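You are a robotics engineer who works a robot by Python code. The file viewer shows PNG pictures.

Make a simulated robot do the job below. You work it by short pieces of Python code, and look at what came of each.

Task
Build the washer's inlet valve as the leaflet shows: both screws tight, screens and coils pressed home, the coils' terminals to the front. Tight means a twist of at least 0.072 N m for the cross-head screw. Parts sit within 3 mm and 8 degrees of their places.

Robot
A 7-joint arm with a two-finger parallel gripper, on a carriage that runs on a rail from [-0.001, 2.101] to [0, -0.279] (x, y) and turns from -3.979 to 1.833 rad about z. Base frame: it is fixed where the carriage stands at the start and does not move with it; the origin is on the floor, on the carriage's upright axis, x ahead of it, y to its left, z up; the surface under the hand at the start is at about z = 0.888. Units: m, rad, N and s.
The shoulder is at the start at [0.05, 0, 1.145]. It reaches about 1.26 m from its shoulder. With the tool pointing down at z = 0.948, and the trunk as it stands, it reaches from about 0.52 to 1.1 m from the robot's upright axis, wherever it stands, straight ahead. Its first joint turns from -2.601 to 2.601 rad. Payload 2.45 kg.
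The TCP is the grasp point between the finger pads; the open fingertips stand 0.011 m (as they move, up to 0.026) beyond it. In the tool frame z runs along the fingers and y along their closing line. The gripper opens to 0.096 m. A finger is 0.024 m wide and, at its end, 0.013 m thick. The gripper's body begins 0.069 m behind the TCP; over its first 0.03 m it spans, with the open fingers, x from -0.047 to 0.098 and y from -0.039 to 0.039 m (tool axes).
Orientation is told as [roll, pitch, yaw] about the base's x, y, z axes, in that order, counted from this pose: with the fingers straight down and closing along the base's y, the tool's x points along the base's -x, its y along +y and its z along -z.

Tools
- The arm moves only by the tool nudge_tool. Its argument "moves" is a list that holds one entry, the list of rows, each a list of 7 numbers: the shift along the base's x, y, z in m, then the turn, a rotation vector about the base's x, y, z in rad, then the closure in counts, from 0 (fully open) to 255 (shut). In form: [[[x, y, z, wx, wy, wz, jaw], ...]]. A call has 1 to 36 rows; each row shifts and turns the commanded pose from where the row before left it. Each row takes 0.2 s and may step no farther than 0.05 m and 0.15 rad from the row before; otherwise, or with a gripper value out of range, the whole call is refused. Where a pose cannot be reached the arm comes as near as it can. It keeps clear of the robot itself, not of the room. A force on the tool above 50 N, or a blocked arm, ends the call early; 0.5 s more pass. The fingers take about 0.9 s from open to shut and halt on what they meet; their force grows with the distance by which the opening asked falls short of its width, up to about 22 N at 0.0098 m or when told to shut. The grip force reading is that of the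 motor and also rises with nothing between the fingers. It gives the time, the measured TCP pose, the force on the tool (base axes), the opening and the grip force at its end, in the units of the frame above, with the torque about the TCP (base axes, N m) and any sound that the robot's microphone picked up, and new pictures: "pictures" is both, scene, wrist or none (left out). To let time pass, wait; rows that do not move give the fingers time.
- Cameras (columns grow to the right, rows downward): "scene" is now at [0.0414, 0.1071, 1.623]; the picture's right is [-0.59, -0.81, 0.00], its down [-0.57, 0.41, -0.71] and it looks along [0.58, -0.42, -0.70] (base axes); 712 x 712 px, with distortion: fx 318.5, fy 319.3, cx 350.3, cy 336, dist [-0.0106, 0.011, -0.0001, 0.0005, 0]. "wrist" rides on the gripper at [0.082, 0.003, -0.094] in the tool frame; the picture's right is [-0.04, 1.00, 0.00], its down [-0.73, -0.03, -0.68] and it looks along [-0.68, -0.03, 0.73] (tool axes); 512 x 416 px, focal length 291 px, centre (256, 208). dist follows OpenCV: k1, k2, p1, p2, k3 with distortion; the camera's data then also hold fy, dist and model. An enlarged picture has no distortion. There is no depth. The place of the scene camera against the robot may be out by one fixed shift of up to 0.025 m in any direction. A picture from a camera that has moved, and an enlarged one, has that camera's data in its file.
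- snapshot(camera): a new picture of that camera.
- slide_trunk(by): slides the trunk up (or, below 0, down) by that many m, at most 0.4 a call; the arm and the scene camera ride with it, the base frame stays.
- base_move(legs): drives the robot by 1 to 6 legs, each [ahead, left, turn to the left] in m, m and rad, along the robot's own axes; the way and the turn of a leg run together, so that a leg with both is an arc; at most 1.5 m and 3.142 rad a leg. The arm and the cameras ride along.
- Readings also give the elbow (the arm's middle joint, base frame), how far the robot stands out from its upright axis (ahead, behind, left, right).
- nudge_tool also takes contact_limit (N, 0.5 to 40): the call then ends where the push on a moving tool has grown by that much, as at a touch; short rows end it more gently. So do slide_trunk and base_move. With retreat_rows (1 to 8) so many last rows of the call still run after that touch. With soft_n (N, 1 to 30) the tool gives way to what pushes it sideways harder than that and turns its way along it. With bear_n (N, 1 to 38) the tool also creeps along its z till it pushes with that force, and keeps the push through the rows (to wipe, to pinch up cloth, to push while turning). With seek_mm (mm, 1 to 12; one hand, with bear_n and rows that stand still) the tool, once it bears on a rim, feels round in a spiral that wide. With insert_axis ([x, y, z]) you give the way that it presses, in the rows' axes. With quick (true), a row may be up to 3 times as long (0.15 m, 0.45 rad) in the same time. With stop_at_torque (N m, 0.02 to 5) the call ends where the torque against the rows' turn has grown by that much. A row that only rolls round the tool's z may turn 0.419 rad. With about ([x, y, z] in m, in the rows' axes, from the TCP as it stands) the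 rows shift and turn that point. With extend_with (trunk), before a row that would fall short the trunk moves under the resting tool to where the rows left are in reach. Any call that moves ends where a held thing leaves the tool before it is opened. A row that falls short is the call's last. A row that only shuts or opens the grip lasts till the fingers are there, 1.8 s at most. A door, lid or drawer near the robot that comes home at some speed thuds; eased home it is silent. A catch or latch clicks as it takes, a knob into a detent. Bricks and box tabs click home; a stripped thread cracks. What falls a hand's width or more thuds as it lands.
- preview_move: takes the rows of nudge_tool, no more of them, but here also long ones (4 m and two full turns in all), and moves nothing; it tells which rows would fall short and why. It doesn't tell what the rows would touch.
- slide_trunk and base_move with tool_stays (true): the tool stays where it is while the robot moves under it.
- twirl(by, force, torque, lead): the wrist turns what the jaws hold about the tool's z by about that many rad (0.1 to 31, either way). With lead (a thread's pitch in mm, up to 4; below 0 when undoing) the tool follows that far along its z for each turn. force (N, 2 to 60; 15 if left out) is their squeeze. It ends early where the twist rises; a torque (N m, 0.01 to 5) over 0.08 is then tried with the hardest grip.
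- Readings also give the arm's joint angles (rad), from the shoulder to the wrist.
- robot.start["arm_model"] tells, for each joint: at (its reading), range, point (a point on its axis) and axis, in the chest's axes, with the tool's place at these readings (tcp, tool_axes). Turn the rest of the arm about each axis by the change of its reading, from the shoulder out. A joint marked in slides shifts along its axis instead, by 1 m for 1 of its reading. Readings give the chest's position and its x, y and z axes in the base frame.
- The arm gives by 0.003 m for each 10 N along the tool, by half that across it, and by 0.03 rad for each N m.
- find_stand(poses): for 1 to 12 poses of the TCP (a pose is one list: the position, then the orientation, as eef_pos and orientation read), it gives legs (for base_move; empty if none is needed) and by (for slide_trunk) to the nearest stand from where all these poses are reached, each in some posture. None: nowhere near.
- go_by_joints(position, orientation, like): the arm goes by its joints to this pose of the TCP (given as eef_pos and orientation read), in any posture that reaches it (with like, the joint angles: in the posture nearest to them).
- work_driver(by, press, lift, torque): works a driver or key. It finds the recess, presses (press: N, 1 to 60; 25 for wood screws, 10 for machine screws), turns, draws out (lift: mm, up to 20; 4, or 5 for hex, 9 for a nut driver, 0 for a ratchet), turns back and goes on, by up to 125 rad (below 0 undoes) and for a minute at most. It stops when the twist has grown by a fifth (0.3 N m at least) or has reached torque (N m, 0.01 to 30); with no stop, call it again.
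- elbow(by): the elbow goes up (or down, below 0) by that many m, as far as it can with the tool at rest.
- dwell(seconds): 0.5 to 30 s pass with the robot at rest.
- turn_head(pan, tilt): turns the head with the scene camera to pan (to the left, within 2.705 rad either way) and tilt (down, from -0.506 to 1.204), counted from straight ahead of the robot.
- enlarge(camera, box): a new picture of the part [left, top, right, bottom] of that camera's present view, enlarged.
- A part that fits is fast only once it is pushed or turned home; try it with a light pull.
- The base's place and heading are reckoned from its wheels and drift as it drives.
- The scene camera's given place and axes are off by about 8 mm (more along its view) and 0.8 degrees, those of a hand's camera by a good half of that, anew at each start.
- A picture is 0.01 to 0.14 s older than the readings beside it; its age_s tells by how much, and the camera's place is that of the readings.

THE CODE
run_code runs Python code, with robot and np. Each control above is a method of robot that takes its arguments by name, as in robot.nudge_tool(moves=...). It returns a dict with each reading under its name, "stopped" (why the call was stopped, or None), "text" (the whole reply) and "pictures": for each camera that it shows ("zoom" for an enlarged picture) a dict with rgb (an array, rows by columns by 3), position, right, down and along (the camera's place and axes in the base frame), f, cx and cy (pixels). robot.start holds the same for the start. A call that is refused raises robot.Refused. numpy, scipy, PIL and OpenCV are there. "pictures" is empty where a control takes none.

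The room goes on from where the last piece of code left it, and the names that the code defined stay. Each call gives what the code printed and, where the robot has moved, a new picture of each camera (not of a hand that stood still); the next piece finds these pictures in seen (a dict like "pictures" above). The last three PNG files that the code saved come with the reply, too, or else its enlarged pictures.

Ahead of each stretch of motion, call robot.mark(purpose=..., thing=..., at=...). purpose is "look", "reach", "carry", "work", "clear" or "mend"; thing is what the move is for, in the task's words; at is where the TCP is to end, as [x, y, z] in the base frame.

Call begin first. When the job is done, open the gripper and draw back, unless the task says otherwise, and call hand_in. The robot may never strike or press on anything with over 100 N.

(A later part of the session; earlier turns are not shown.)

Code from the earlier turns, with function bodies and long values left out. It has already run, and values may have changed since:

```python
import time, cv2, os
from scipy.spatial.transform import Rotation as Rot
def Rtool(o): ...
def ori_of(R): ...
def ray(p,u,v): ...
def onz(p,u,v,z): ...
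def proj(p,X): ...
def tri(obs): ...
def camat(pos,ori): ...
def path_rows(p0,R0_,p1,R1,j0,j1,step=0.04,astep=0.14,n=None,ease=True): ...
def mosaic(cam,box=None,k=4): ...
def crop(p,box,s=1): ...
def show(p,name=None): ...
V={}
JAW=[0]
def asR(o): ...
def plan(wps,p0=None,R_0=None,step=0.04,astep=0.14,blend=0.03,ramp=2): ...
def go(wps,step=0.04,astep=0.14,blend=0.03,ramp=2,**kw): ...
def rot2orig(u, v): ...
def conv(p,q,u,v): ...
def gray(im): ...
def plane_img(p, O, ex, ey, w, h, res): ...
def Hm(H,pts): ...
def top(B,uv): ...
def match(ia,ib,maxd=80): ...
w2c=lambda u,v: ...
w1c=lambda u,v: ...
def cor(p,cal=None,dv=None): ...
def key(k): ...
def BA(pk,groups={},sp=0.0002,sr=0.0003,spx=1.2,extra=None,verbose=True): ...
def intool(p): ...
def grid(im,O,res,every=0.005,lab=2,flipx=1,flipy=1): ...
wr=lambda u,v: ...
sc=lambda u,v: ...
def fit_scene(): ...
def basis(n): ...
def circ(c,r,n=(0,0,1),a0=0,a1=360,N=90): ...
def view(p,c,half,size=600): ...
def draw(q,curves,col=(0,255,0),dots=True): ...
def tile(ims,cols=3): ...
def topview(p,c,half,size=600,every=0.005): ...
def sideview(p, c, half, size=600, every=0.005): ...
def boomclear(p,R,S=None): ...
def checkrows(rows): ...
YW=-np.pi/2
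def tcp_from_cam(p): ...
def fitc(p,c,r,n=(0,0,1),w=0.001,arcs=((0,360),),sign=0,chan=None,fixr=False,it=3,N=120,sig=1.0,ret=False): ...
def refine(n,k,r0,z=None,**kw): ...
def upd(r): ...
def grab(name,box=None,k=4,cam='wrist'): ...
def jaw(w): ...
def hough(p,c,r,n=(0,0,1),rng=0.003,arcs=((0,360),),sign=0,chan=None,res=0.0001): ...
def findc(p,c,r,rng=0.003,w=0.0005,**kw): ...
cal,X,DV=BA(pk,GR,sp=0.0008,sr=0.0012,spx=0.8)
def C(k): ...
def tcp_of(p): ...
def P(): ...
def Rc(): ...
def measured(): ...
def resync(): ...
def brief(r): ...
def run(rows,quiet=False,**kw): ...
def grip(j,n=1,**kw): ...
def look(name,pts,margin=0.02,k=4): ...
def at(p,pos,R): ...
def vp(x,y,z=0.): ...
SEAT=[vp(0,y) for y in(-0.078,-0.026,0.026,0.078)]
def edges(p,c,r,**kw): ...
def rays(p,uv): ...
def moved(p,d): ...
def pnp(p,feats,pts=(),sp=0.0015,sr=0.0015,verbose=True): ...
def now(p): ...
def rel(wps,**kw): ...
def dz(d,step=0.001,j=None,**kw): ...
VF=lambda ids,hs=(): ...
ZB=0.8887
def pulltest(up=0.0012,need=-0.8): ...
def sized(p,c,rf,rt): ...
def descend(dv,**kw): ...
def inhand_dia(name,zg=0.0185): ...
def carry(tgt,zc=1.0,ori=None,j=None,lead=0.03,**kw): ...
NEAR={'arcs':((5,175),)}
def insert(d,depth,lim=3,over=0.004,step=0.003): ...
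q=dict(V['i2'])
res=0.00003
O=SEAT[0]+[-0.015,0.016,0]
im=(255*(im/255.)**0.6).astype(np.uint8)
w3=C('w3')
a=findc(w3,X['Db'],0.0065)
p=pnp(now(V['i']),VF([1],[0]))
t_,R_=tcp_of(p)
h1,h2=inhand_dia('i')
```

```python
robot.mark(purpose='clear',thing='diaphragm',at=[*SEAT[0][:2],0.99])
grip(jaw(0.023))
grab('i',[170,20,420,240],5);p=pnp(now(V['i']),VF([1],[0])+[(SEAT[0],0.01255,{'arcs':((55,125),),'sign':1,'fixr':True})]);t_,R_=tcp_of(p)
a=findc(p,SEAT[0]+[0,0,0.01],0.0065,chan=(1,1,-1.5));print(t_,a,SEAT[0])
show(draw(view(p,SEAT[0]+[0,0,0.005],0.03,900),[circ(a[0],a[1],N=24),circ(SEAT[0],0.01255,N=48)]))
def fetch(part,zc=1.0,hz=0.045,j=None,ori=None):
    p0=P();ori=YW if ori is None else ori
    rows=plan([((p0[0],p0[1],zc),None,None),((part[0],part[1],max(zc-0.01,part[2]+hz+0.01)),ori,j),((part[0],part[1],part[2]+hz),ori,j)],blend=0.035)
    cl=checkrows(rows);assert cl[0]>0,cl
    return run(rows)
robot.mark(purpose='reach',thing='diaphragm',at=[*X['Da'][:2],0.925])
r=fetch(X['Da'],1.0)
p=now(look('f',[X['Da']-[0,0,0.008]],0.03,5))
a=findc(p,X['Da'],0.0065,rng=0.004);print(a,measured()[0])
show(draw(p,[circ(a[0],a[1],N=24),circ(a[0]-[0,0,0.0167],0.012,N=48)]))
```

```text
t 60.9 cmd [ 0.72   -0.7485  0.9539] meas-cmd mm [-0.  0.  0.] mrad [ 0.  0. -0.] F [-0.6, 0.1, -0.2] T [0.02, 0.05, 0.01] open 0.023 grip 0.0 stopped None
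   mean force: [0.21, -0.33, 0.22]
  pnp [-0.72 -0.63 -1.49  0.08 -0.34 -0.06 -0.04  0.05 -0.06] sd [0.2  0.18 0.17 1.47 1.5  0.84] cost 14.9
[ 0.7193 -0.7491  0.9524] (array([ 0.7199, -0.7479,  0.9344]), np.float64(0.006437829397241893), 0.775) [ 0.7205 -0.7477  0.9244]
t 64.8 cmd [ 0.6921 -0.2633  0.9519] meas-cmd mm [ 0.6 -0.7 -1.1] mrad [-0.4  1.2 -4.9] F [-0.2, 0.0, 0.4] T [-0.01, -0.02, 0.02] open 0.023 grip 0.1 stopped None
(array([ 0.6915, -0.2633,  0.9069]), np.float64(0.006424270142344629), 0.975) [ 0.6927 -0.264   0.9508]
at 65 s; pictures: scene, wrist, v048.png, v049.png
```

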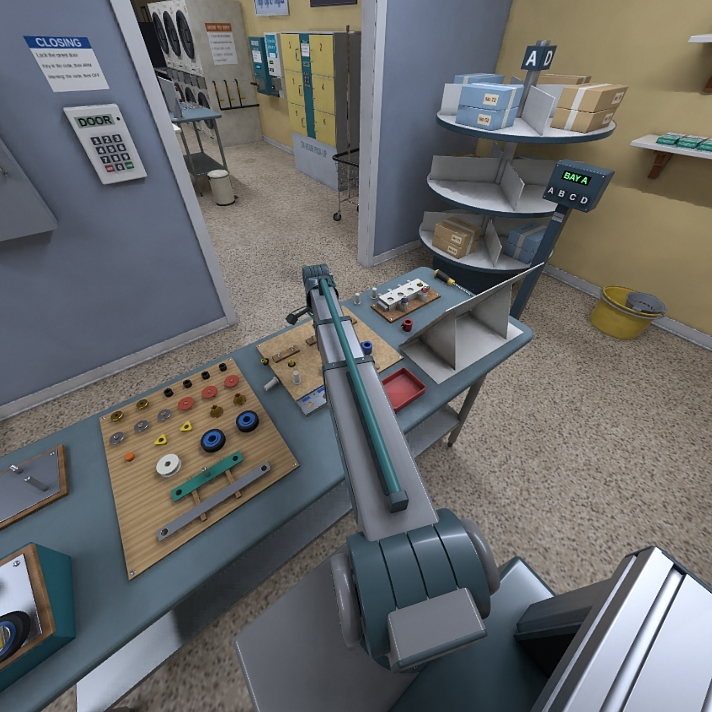

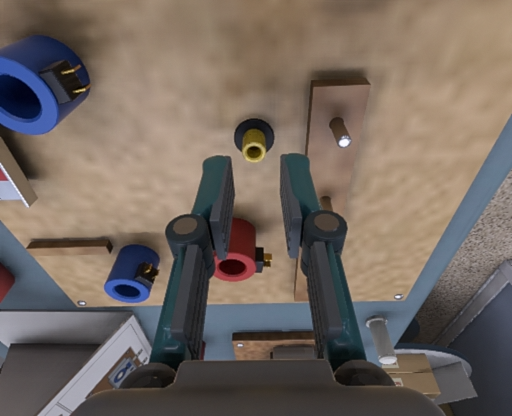

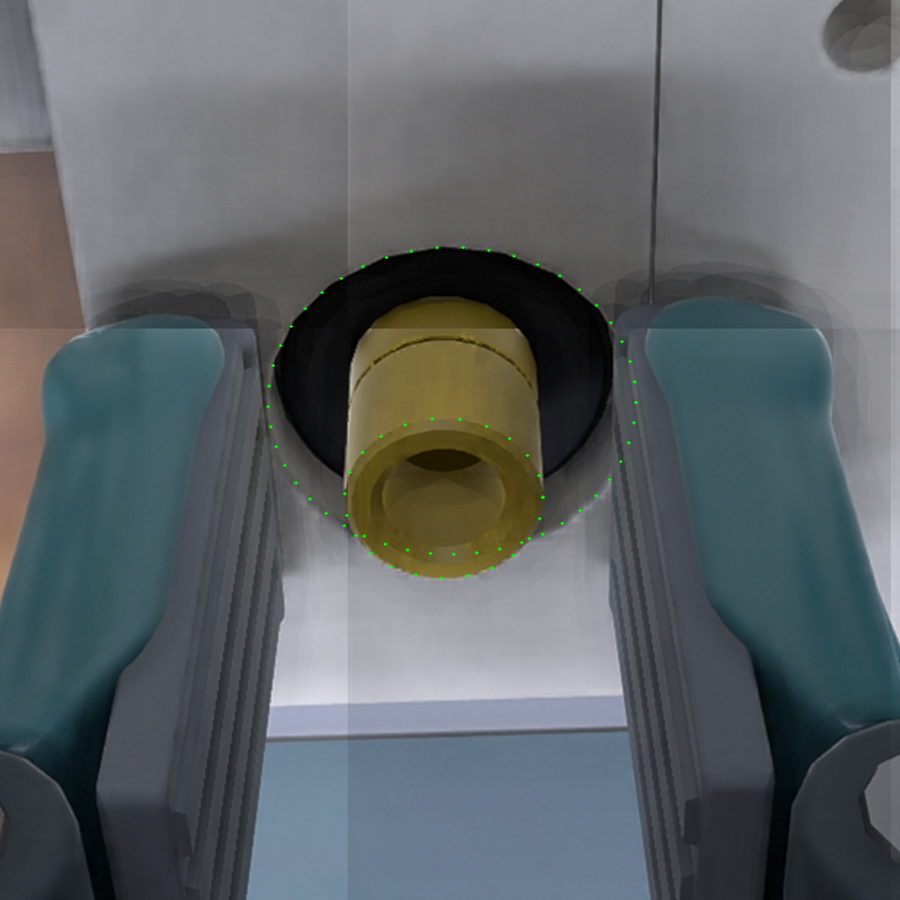

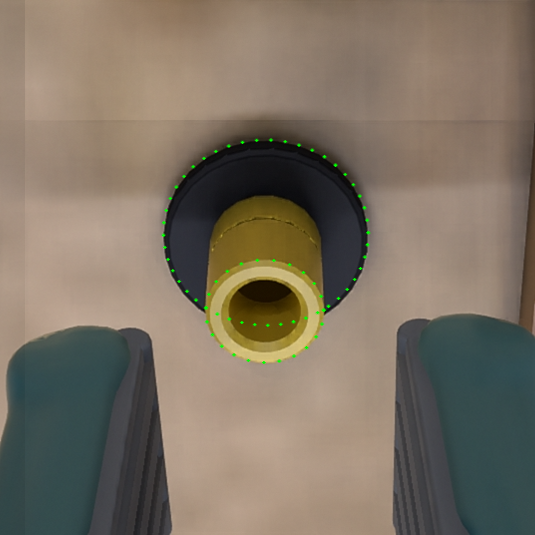

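```python
ZBm=0.8888;ZTm=0.8808
def pick_dia(p,guess,zs):
    a=findc(p,[guess[0],guess[1],zs+0.0171],0.0065,rng=0.004,chan=(1,1,-1.5),sign=-1)
    b=findc(p,[a[0][0],a[0][1],zs+0.0004],0.012,rng=0.001,arcs=((0,180),),sign=1)
    dv=np.r_[(a[0][:2]+b[0][:2])/2,zs+0.0372]-measured()[0];print(a,b,dv);assert a[2]>0.6 and b[2]>0.6
    descend(dv)
    q=now(look('g0',[measured()[0]-[0,0,0.032]],0.02,6));t_,R_=tcp_of(q)
    b=findc(q,[t_[0],t_[1],zs+0.0004],0.012,rng=0.003,arcs=((5,175),),sign=1);print('at grasp',R_.T@(b[0]-t_)*1e3,b[1:]);assert b[2]>0.6
    z1=t_[2];grip(255);return (z1+measured()[0][2])/2-zs
def hand_disc(name,zb):
    pt=intool(V[name]);c2,r2,q2=findc(pt,[0,0.0003,zb-0.0004],0.012,rng=0.002,arcs=((-45,45),),fixr=True,sign=1)
    print('disc in hand',c2*1e3,round(q2,2));return c2+[0,0,0.0004]
def loc(name,feats,box=(170,0,430,260),k=5):
    grab(name,list(box),k);p=pnp(now(V[name]),feats);t_,R_=tcp_of(p);return p,t_,R_
zb=pick_dia(p,X['Da'],ZBm);print(zb)
robot.mark(purpose='carry',thing='diaphragm',at=[*SEAT[1][:2],0.954])
r=carry(SEAT[1]+[0,0.0025,0.052],zc=1.005)
F1=VF([2],[0])+[(SEAT[1],0.01255,NEAR)]
p,t_,R_=loc('h',F1);hb=hand_disc('h',zb);W2=t_+R_@hb;d=SEAT[1]-W2;print(t_,d*1e3)
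r=rel([([d[0],d[1],d[2]*0.5],),([d[0],d[1],d[2]+0.002],)],step=0.005,blend=0.002,ramp=0)
p,t2,R_=loc('h2',VF([2],[0]));W2=t2+R_@hb;print('moved',(t2-t_)*1e3,'left',(SEAT[1]-W2)*1e3)
show(draw(view(p,SEAT[1]+[0,0,0.005],0.03,900),[circ(W2,0.012,N=48),circ(SEAT[1],0.01255,N=48)]))
```

```text
(array([ 0.6915, -0.2639,  0.9059]), np.float64(0.006491135116066788), 0.9416666666666667) (array([ 0.6915, -0.2638,  0.8892]), np.float64(0.0119379641921106), 0.9833333333333333) [-0.0012  0.0001 -0.0248]
t 65.9 cmd [ 0.6909 -0.2632  0.9271] meas-cmd mm [-0.3  0.  -1. ] mrad [ 0.1  0.9 -5. ] F [0.3, -0.2, -0.6] T [0.0, -0.01, -0.01] open 0.023 grip 0.0 stopped None
at grasp [ 0.4398  0.3023 36.8422] (np.float64(0.011896622124090341), 1.0)
t 66.7 cmd [ 0.6909 -0.2632  0.9271] meas-cmd mm [-0.3 -0.4 -0.8] mrad [-0.4  1.8  3.7] F [-0.2, -0.3, -0.3] T [-0.01, -0.01, -0.01] open 0.0128 grip 21.9 stopped None
   mean force: [0.07, 0.05, 0.35]
0.03734051592013643
t 70.4 cmd [ 0.7206 -0.6932  0.9764] meas-cmd mm [-1.1 -0.9 -0.1] mrad [-0.1  1.5  3.9] F [0.6, -0.2, -0.6] T [-0.01, 0.0, -0.05] open 0.0128 grip 22.4 stopped None
  skipped [ 0.7465 -0.7218  0.9244] 0.53
  pnp [ 0.03 -0.03 -1.19  0.22  0.06  2.44 -0.01 -0.08] sd [0.22 0.21 0.26 1.49 1.48 0.85] cost 9.0
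disc in hand [ 0.3511  0.6491 36.9405] 1.0
[ 0.7198 -0.6941  0.9751] [  0.2464  -1.9734 -13.3168]
t 71.5 cmd [ 0.7209 -0.6952  0.9651] meas-cmd mm [ 0.  -0.7 -1.2] mrad [-0.4  2.6  3.7] F [0.4, -0.8, -0.9] T [-0.02, 0.01, 0.02] open 0.0128 grip 21.6 stopped None
  pnp [-0.59  0.09 -0.37  0.2   0.09 -1.19 -0.02 -0.18] sd [0.21 0.16 0.21 1.45 1.48 0.51] cost 13.1
moved [  0.405   -1.6491 -11.5462] left [-0.1185 -0.3104 -1.7699]
at 72 s; pictures: scene, wrist, v050.png
```

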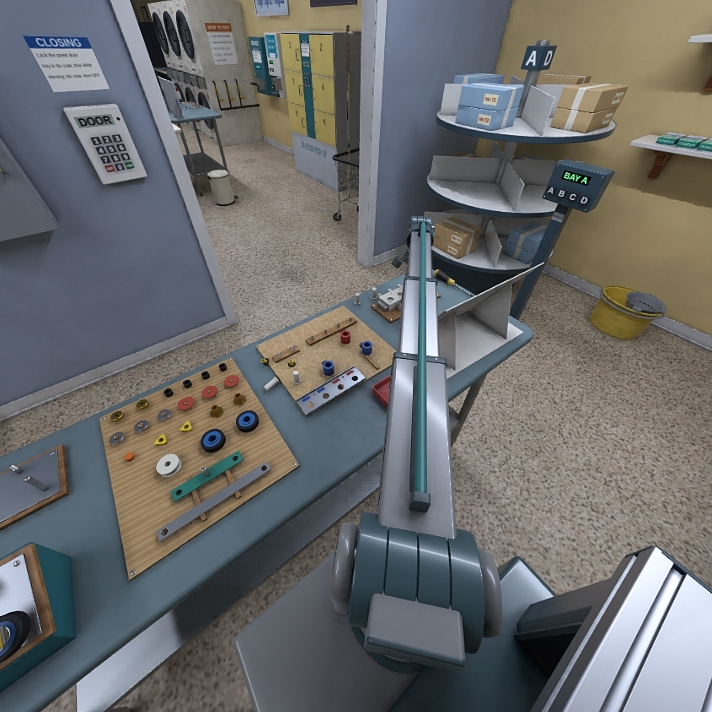

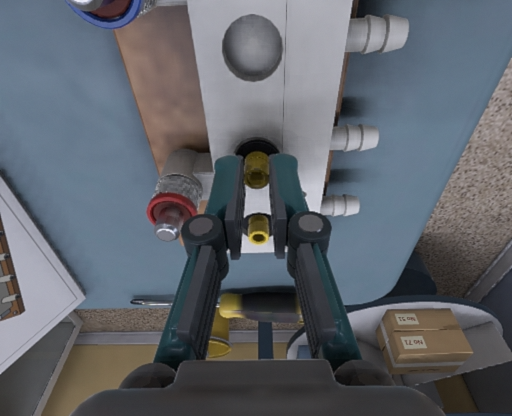

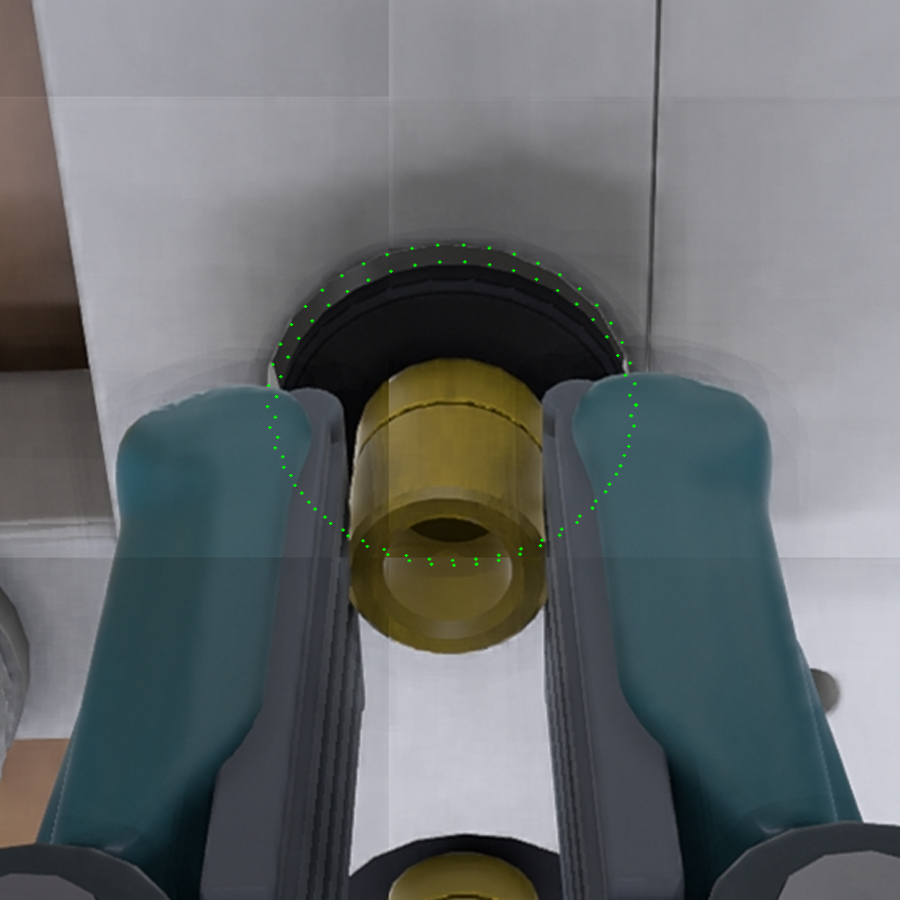

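```python
def lower(dxy,depth,lim=3,step=0.002,**kw):
    n=int(np.ceil(depth/step));rows=[[0,0,-depth/n,0,0,0,JAW[0]] for i in range(n)];rows[0][0]=float(dxy[0]);rows[0][1]=float(dxy[1])
    return run(rows,contact_limit=lim,**kw)
r=lower([-0.0001,-0.00015],0.014,step=0.0025)
p,t2,R_=loc('h2',VF([2])+[(SEAT[1],0.01255,{'arcs':((55,125),),'sign':1,'fixr':True})]);W2=t2+R_@hb;print(t2,'left',(SEAT[1]-W2)*1e3)
show(view(p,SEAT[1]+[0,0,0.005],0.03,700))
```

```text
t 73.3 cmd [ 0.7209 -0.696   0.9556] meas-cmd mm [0. 0. 0.] mrad [0. 0. 0.] F [0.4, -0.8, -1.1] T [-0.01, 0.01, -0.01] open 0.0128 grip 21.9 stopped stopped in row 6: the force on the tool changed by as much as was asked; the commanded pose now lies on the row's line, as far along as the tool got
   stopped in row 6: the force on the tool changed by as much as was asked; the commanded pose now lies on the row's line, as far along as the tool got
  pnp [-0.79  0.25 -1.03  0.29  0.24  2.36 -0.05 -0.02] sd [0.2  0.18 0.24 1.52 1.51 1.3 ] cost 8.3
[ 0.7203 -0.6957  0.9546] left [-0.1959 -0.3069  7.1769]
at 73 s; pictures: scene, wrist, v051.png
```

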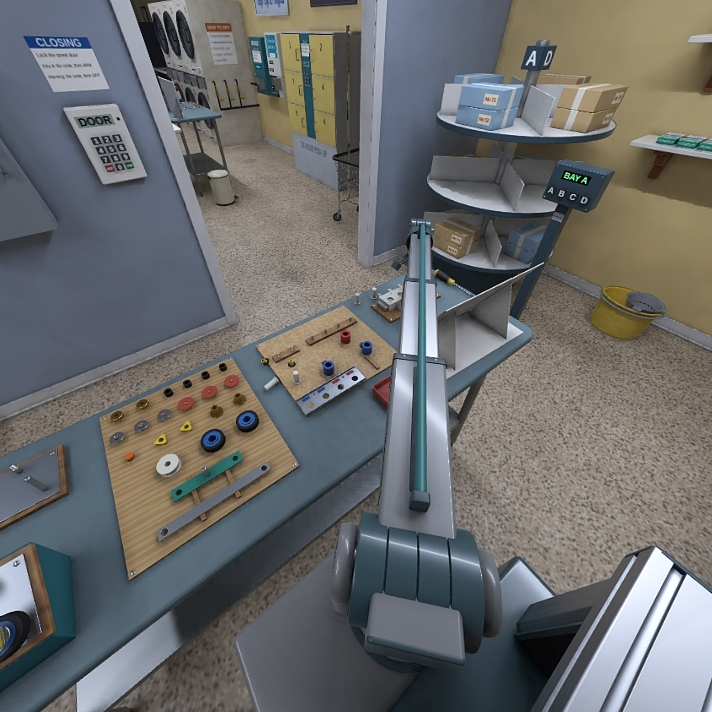

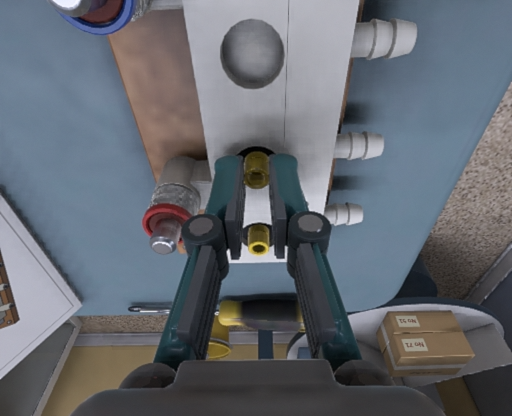

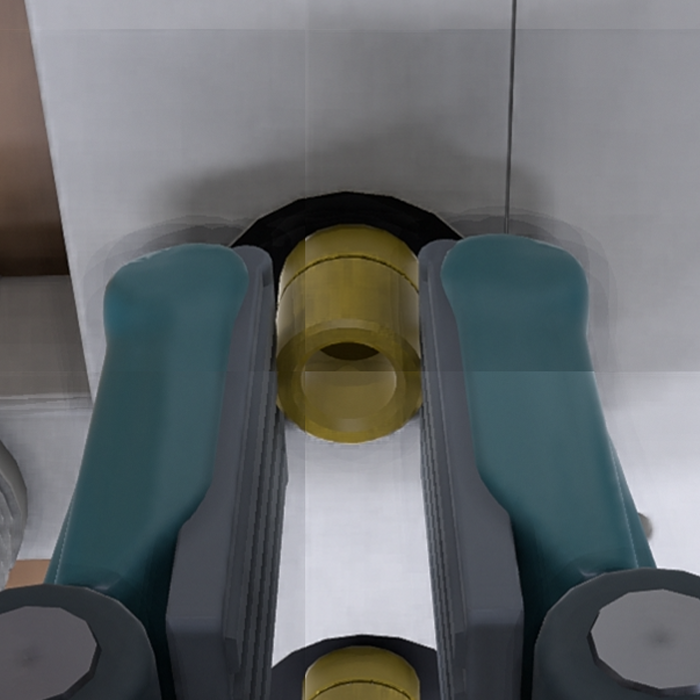

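```python
robot.mark(purpose='clear',thing='diaphragm',at=[*SEAT[1][:2],0.99])
grip(jaw(0.023))
robot.mark(purpose='reach',thing='diaphragm',at=[*X['Db'][:2],0.926])
r=fetch(X['Db'],1.0)
grab('wDb',[60,0,420,240],5);p=now(V['wDb']);POSE={'wDb':measured()}
show(crop(p,[0,0,1800,1200],0.8))
zb=pick_dia(p,X['Db'],ZBm);print(zb)
robot.mark(purpose='carry',thing='diaphragm',at=[*SEAT[2][:2],0.954])
r=carry(SEAT[2]+[0,0.0025,0.052],zc=1.005)
p,t_,R_=loc('h',VF([3],[1])+[(SEAT[2],0.01255,NEAR)]);hb=hand_disc('h',zb+0.0003);W2=t_+R_@hb;d=SEAT[2]-W2;print(t_,d*1e3)
r=rel([([d[0],d[1],d[2]*0.5],),([d[0],d[1],d[2]+0.002],)],step=0.005,blend=0.002,ramp=0)
p,t2,R_=loc('h2',VF([3],[1]));W2=t2+R_@hb;d=SEAT[2]-W2;print('moved',(t2-t_)*1e3,'left',d*1e3)
show(draw(view(p,SEAT[2]+[0,0,0.005],0.03,900),[circ(W2,0.012,N=48),circ(SEAT[2],0.01255,N=48)]))
```

```text
t 74.1 cmd [ 0.7209 -0.696   0.9556] meas-cmd mm [ 0. -0.  0.] mrad [-0.1 -0.  -0. ] F [0.3, 0.5, -0.1] T [-0.02, 0.03, -0.01] open 0.0227 grip 0.2 stopped None
   mean force: [0.01, -0.01, 0.12]
t 78.2 cmd [ 0.6888 -0.1433  0.9519] meas-cmd mm [-1.   0.8 -0.1] mrad [ 2.2 -4.3 -5.1] F [0.8, -0.1, 0.4] T [0.0, -0.02, -0.05] open 0.0227 grip 0.0 stopped None
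(array([ 0.6869, -0.1433,  0.9059]), np.float64(0.00651655220179782), 0.925) (array([ 0.6869, -0.1431,  0.8892]), np.float64(0.01194994488594359), 1.0) [-0.0009 -0.0007 -0.0258]
t 79.3 cmd [ 0.6879 -0.144   0.9261] meas-cmd mm [-0.3  1.3  0.4] mrad [ 2.7 -5.  -5.3] F [0.0, -0.6, 1.0] T [-0.03, 0.0, 0.01] open 0.0227 grip 0.1 stopped None
at grasp [-0.9696 -0.6995 37.3016] (np.float64(0.011943233463275582), 0.9824561403508771)
t 80.1 cmd [ 0.6879 -0.144   0.9261] meas-cmd mm [-0.4  0.9  0.4] mrad [ 2.6 -5.1 -5.4] F [1.0, 0.1, 0.7] T [-0.03, 0.01, -0.01] open 0.0128 grip 22.0 stopped None
   mean force: [0.1, -0.03, -0.02]
0.0376849504146024
t 84.0 cmd [ 0.7208 -0.6412  0.9764] meas-cmd mm [-0.9  1.1 -0.4] mrad [ 3.  -5.3 -5.5] F [-0.6, -1.2, -0.3] T [-0.01, 0.01, 0.02] open 0.0128 grip 21.8 stopped None
  pnp [-0.35 -0.39 -0.38 -0.33  0.36  3.1  -0.02  0.07 -0.05] sd [0.23 0.21 0.18 1.5  1.49 0.78] cost 12.8
disc in hand [-0.9911  0.4966 37.585 ] 1.0
[ 0.7197 -0.6405  0.9756] [  0.3512  -2.3254 -13.2402]
t 85.1 cmd [ 0.7211 -0.6435  0.9652] meas-cmd mm [-1.4  0.5 -0.2] mrad [ 2.6 -4.7 -5.1] F [0.0, -0.1, 0.5] T [0.02, -0.04, -0.02] open 0.0128 grip 21.5 stopped None
  pnp [-0.   -0.05 -0.45  0.07  0.22  0.97 -0.03  0.07] sd [0.21 0.2  0.18 1.48 1.49 1.  ] cost 6.7
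moved [  0.0574  -2.6024 -11.1191] left [ 0.3133  0.2759 -2.1206]
at 85 s; pictures: scene, wrist, v052.png, v053.png
```

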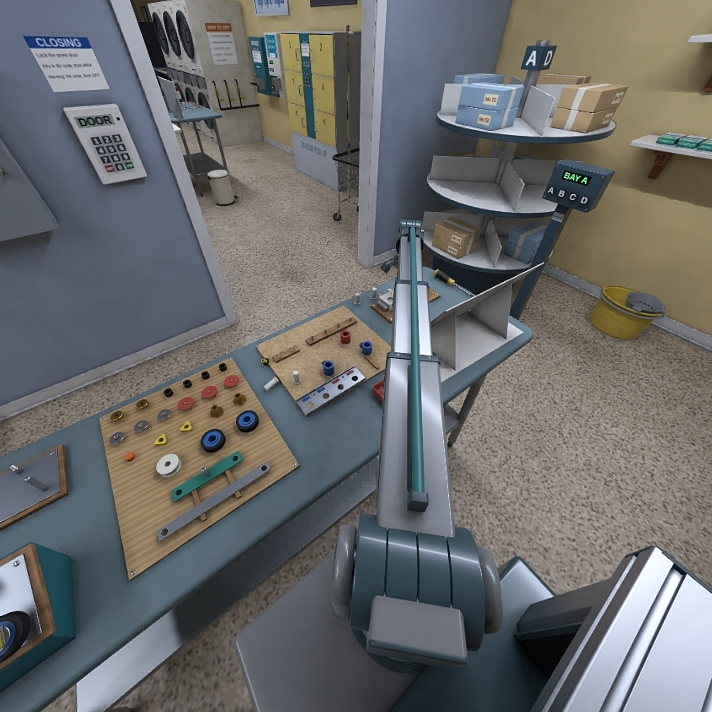

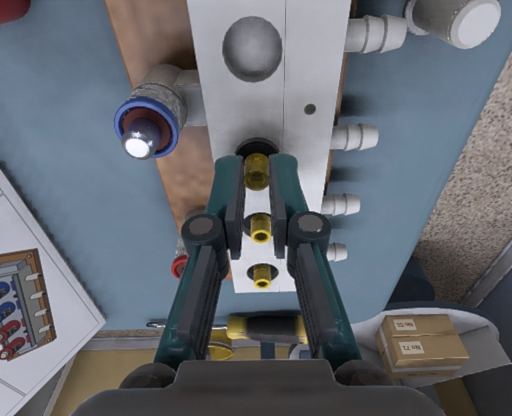

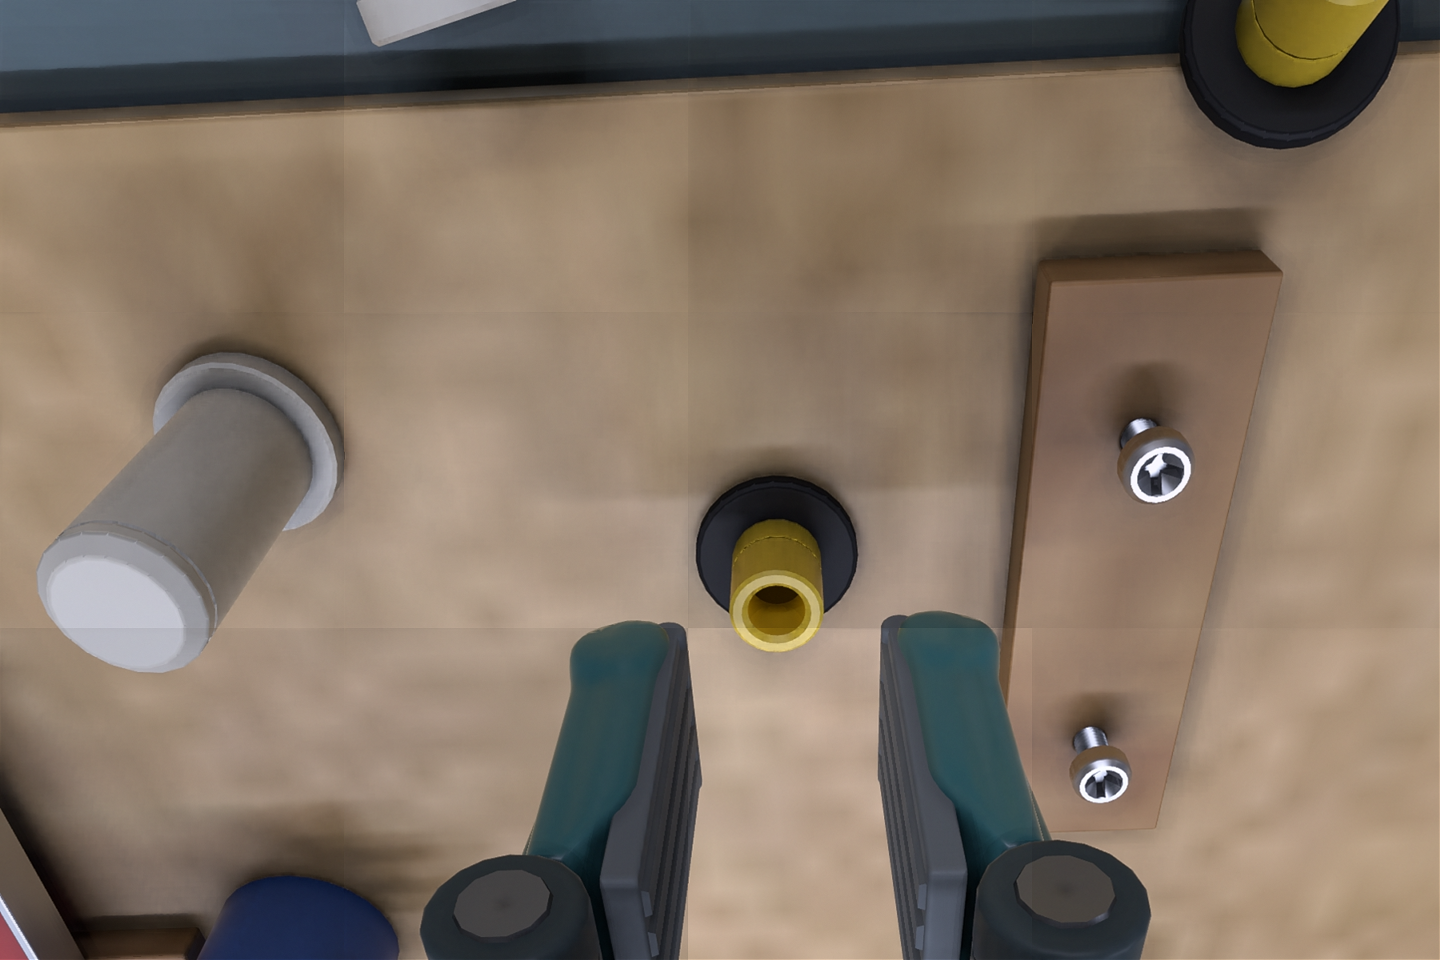

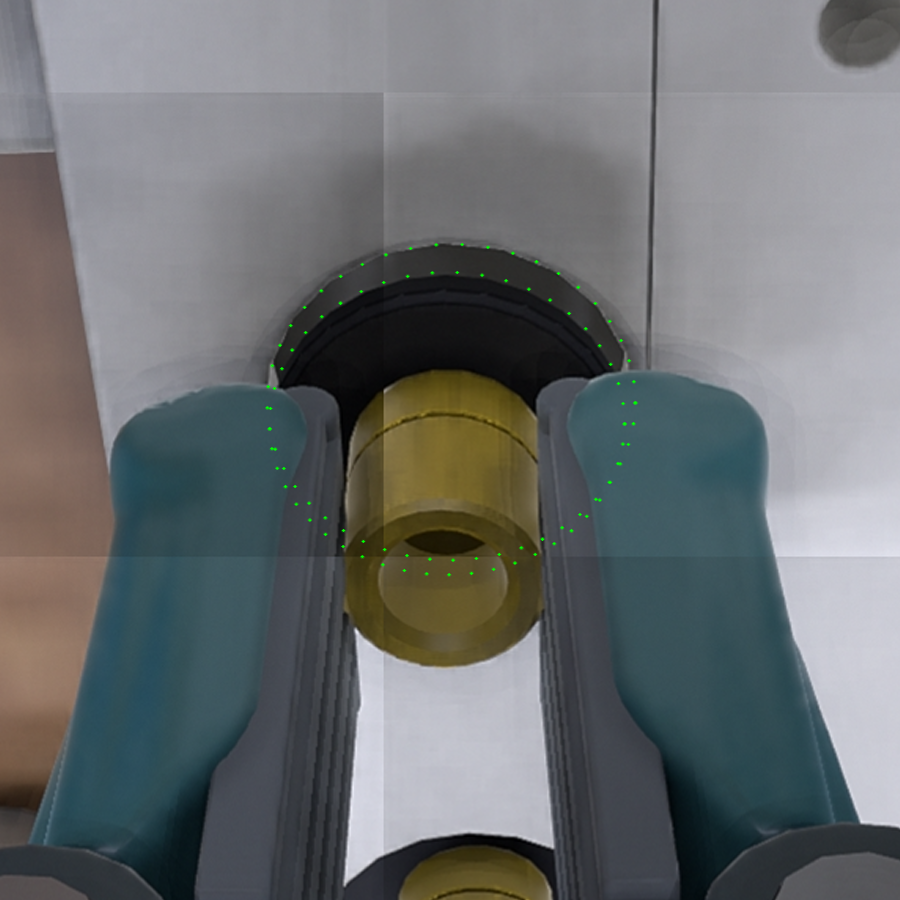

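```python
r=lower(d[:2],0.014,step=0.0025)
p,t2,R_=loc('h2',VF([3],[1]));W2=t2+R_@hb;print(t2,'left',(SEAT[2]-W2)*1e3)
show(view(p,SEAT[2]+[0,0,0.005],0.03,600))
# leaning diaphragm: hub ring and disc in the close view w11 and in w0
p11=at(V['w11'],np.array([0.7847,-0.1276,0.947]),Rtool(V['w11']['tcp'][1]))
p11=moved(p11,np.zeros(6));print('check Db',findc(p11,X['Db']-[0,0,0.001],0.0065))
w0=C('w0');pDb=at(V['wDb'],*POSE['wDb'])
top,e=tri([(p11,842,207),(w0,*wr(1019,794))]);print(top,e)
dis,e=tri([(p11,896,285),(w0,*wr(971,776))]);print(dis,e)
ax=(top-dis)/np.linalg.norm(top-dis);print(ax,np.linalg.norm(top-dis))
show(tile([draw(view(q,(top+dis)/2,0.022,600),[circ(top,0.0065,ax,N=36),circ(dis,0.012,ax,N=48)]) for q in (p11,w0,C('s0'))]))
```

```text
t 86.9 cmd [ 0.7207 -0.6427  0.9562] meas-cmd mm [0. 0. 0.] mrad [0. 0. 0.] F [-0.5, 0.7, 0.2] T [-0.02, 0.04, 0.0] open 0.0128 grip 21.8 stopped stopped in row 6: the force on the tool changed by as much as was asked; the commanded pose now lies on the row's line, as far along as the tool got
   stopped in row 6: the force on the tool changed by as much as was asked; the commanded pose now lies on the row's line, as far along as the tool got
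  pnp [-0.59 -0.22 -1.84  0.1   0.38  1.15 -0.03  0.07] sd [0.21 0.18 0.18 1.48 1.54 1.03] cost 8.9
[ 0.7201 -0.6429  0.9543] left [-0.0164  0.1338  8.0772]
check Db (array([ 0.6883, -0.1432,  0.9059]), np.float64(0.006529375570798635), 0.9833333333333333)
[ 0.7498 -0.0718  0.902 ] [0.0003042586982394955, 0.0003042586982397372]
[ 0.75   -0.0813  0.8895] [9.054183175522075e-05, 9.05418317550051e-05]
[-0.0129  0.6063  0.7951] 0.01570764795517626
at 87 s; pictures: scene, wrist, v054.png, v055.png
```

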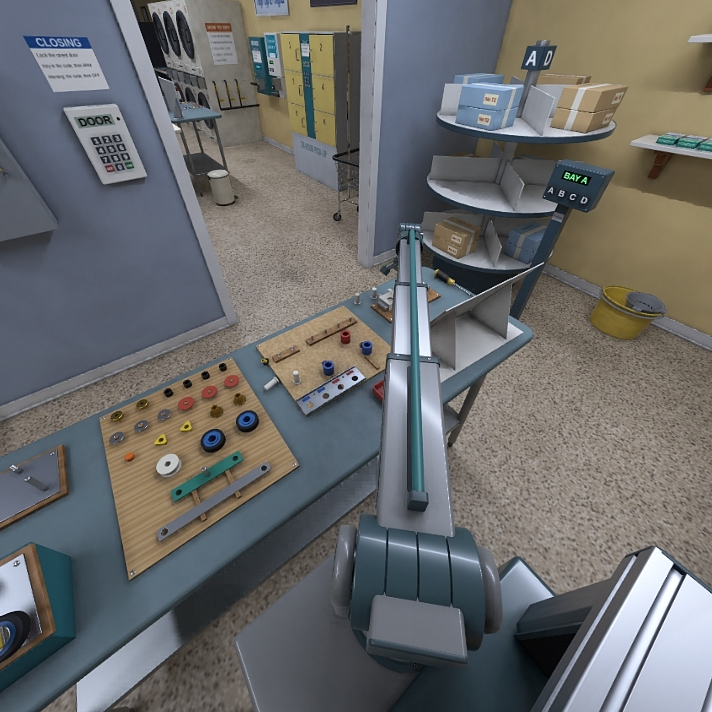

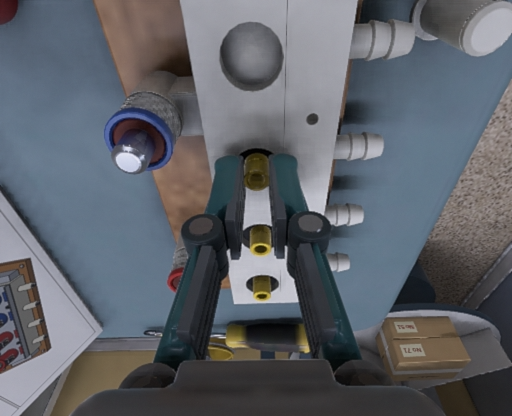

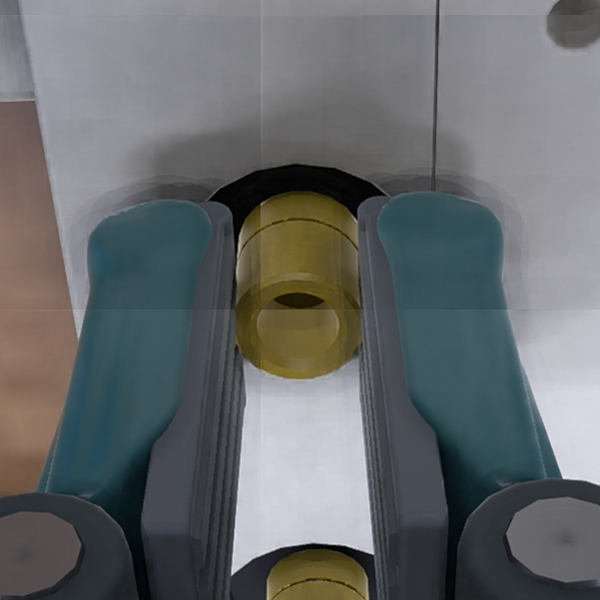

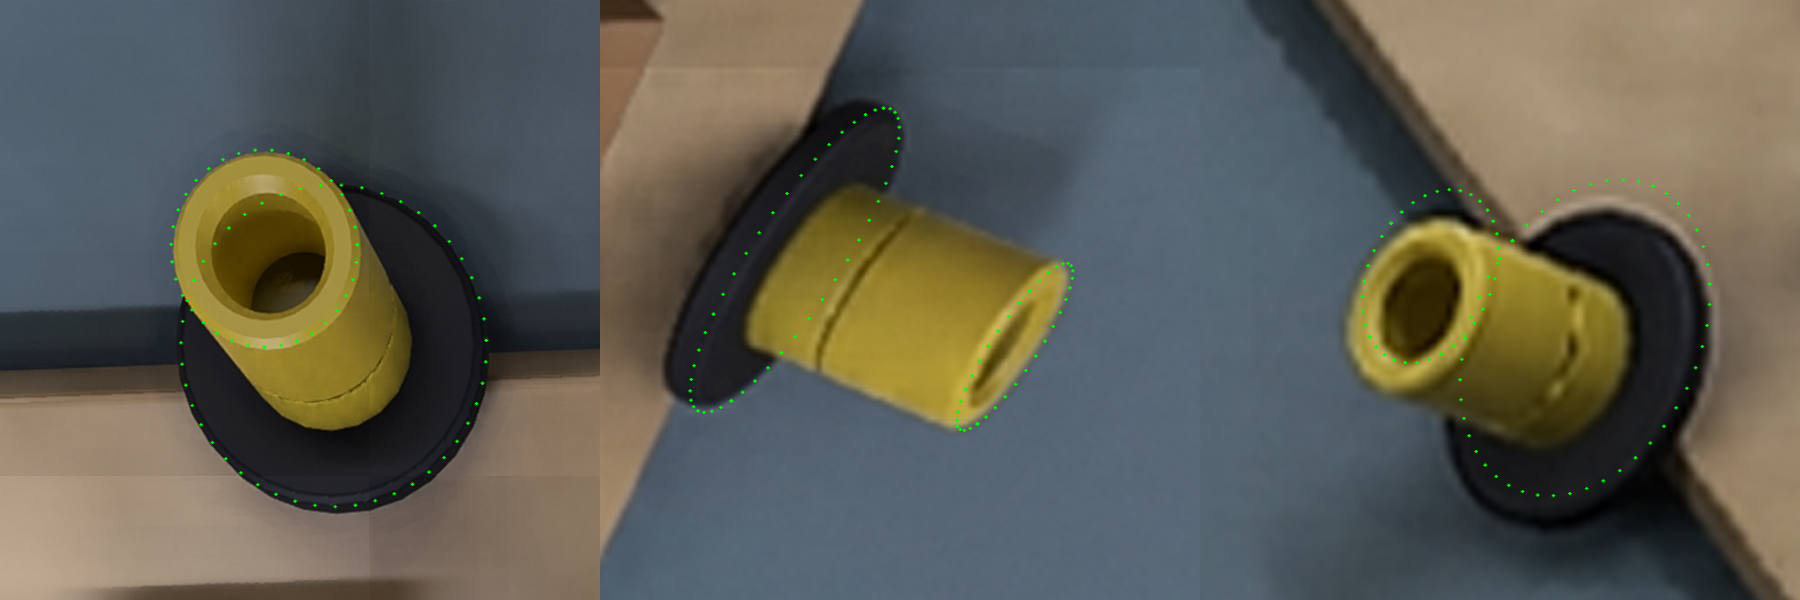

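```python
def fit_dia(views,ring,ax,it=3,arcs_d=None,fixring=False):
    """ring centre and axis from hub ring (r 6.5) and disc outline (r 12), in several views"""
    ring=np.array(ring,float);ax=np.array(ax,float)
    for k in range(it):
        obs=[]
        for q in views:
            c_,r_,q_,E=findc(q,ring,0.0065,n=ax,rng=0.0015 if k==0 else 0.0006,chan=(1,1,-1.5),sign=-1,ret=True);ok=np.abs(np.linalg.norm(E-c_,axis=1)-r_)<0.00012
            obs.append((q,0.,0.0065,proj(q,E[ok])))
        a,b,n=basis(ax)
    return obs
a1=findc(p11,top,0.0065,n=ax,rng=0.0015);a2=findc(p11,dis,0.012,n=ax,rng=0.0015,sign=1);print(a1,a2)
robot.mark(purpose='clear',thing='diaphragm',at=[*SEAT[2][:2],0.99])
grip(jaw(0.024))
AX=np.array([-0.01,0.595,0.804]);AX/=np.linalg.norm(AX);RING=np.array([0.7498,-0.0720,0.9016])
def tiltR(ax,R):
    z=-R[:,2];v=np.cross(z,ax);return Rot.from_rotvec(v/np.linalg.norm(v)*np.arctan2(np.linalg.norm(v),z@ax)).as_matrix()@R
RT=tiltR(AX,asR(YW));hov=RING+AX*0.048
robot.mark(purpose='reach',thing='diaphragm',at=list(RING+AX*0.02))
p0=P();rows=plan([((p0[0],p0[1],1.0),None,None),(hov+AX*0.03+[0,-0.015,0.025],RT,None),(hov,RT,None)],blend=0.035)
print(robot.preview_move(moves=[rows])['text'],checkrows(rows))
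r=run(rows)
grab('f',[170,60,340,230],6);p=now(V['f'])
show(draw(view(p,RING-AX*0.008,0.028,900),[circ(RING,0.0065,AX,N=36),circ(RING-AX*0.0167,0.012,AX,N=48)]))
```

```text
(array([ 0.75  , -0.0719,  0.9021]), np.float64(0.006517557778315523), 0.9666666666666667) (array([ 0.7502, -0.0816,  0.8898]), np.float64(0.012096841543071255), 0.6666666666666666)
t 87.7 cmd [ 0.7207 -0.6427  0.9562] meas-cmd mm [ 0. -0. -0.] mrad [-0. -0.  0.] F [-0.4, -0.2, -0.2] T [-0.01, -0.02, -0.01] open 0.0237 grip 0.0 stopped None
   mean force: [-0.16, 0.04, 0.24]
every row is in reach (np.float64(0.05441434066807209), np.float64(0.9287672011698124))
t 92.2 cmd [ 0.7493 -0.0434  0.9402] meas-cmd mm [-0.7 -1.2 -2.2] mrad [4.1 2.5 2.8] F [0.9, 0.8, -0.3] T [0.0, -0.03, 0.02] open 0.0237 grip 0.0 stopped None
at 92 s; pictures: scene, wrist, v056.png
```

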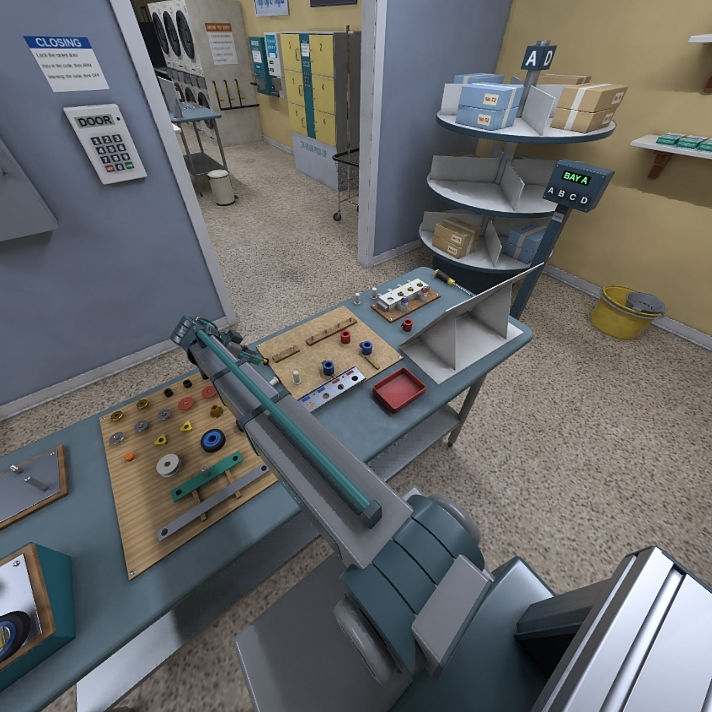

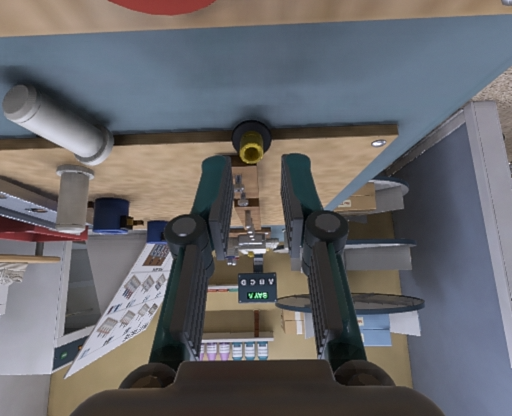

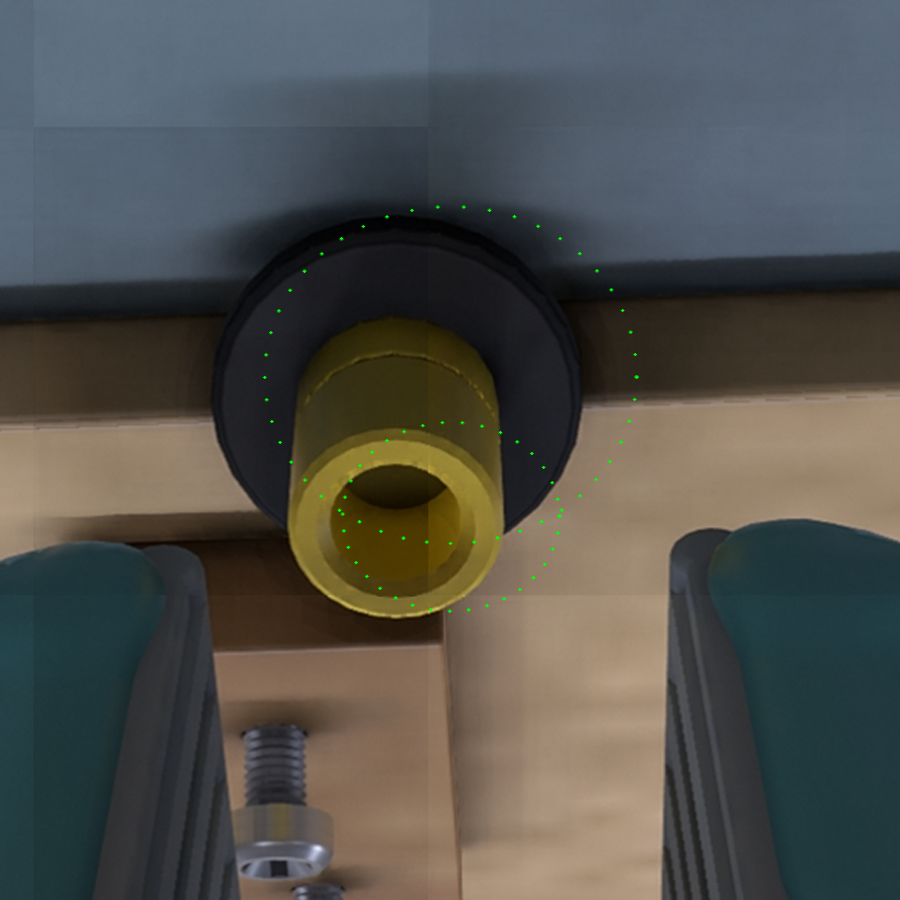

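```python
grab('wLT',[0,60,140,250],6);POSE['wLT']=measured()
pt=intool(V['f']);t_,R_=measured()
c1,r1,q1=findc(pt,R_.T@(RING-t_)+[0,-0.003,0],0.0065,rng=0.003,chan=(1,1,-1.5),sign=-1);print(c1,r1,q1);c1=sized(pt,c1,r1,0.0065)
c2,r2,q2=findc(pt,c1+[0,0,0.0167],0.012,rng=0.002,arcs=((-85,85),),sign=1);print(c1,c2,r2,q2,sized(pt,c2,r2,0.01195))
show(draw(view(pt,c1+[0,0,0.008],0.022,800),[circ(c1,0.0065,N=36),circ(c2,r2,N=48)]));show(V['wLT'])
```

```text
[-0.0009 -0.0026  0.0456] 0.006522165093683836 0.9916666666666667
[-0.0006 -0.0026  0.0451] [-0.0007 -0.0027  0.0618] 0.011859582773415948 0.8421052631578947 [-0.0013 -0.0027  0.063 ]
at 92 s; pictures: v057.png, v058.png
```

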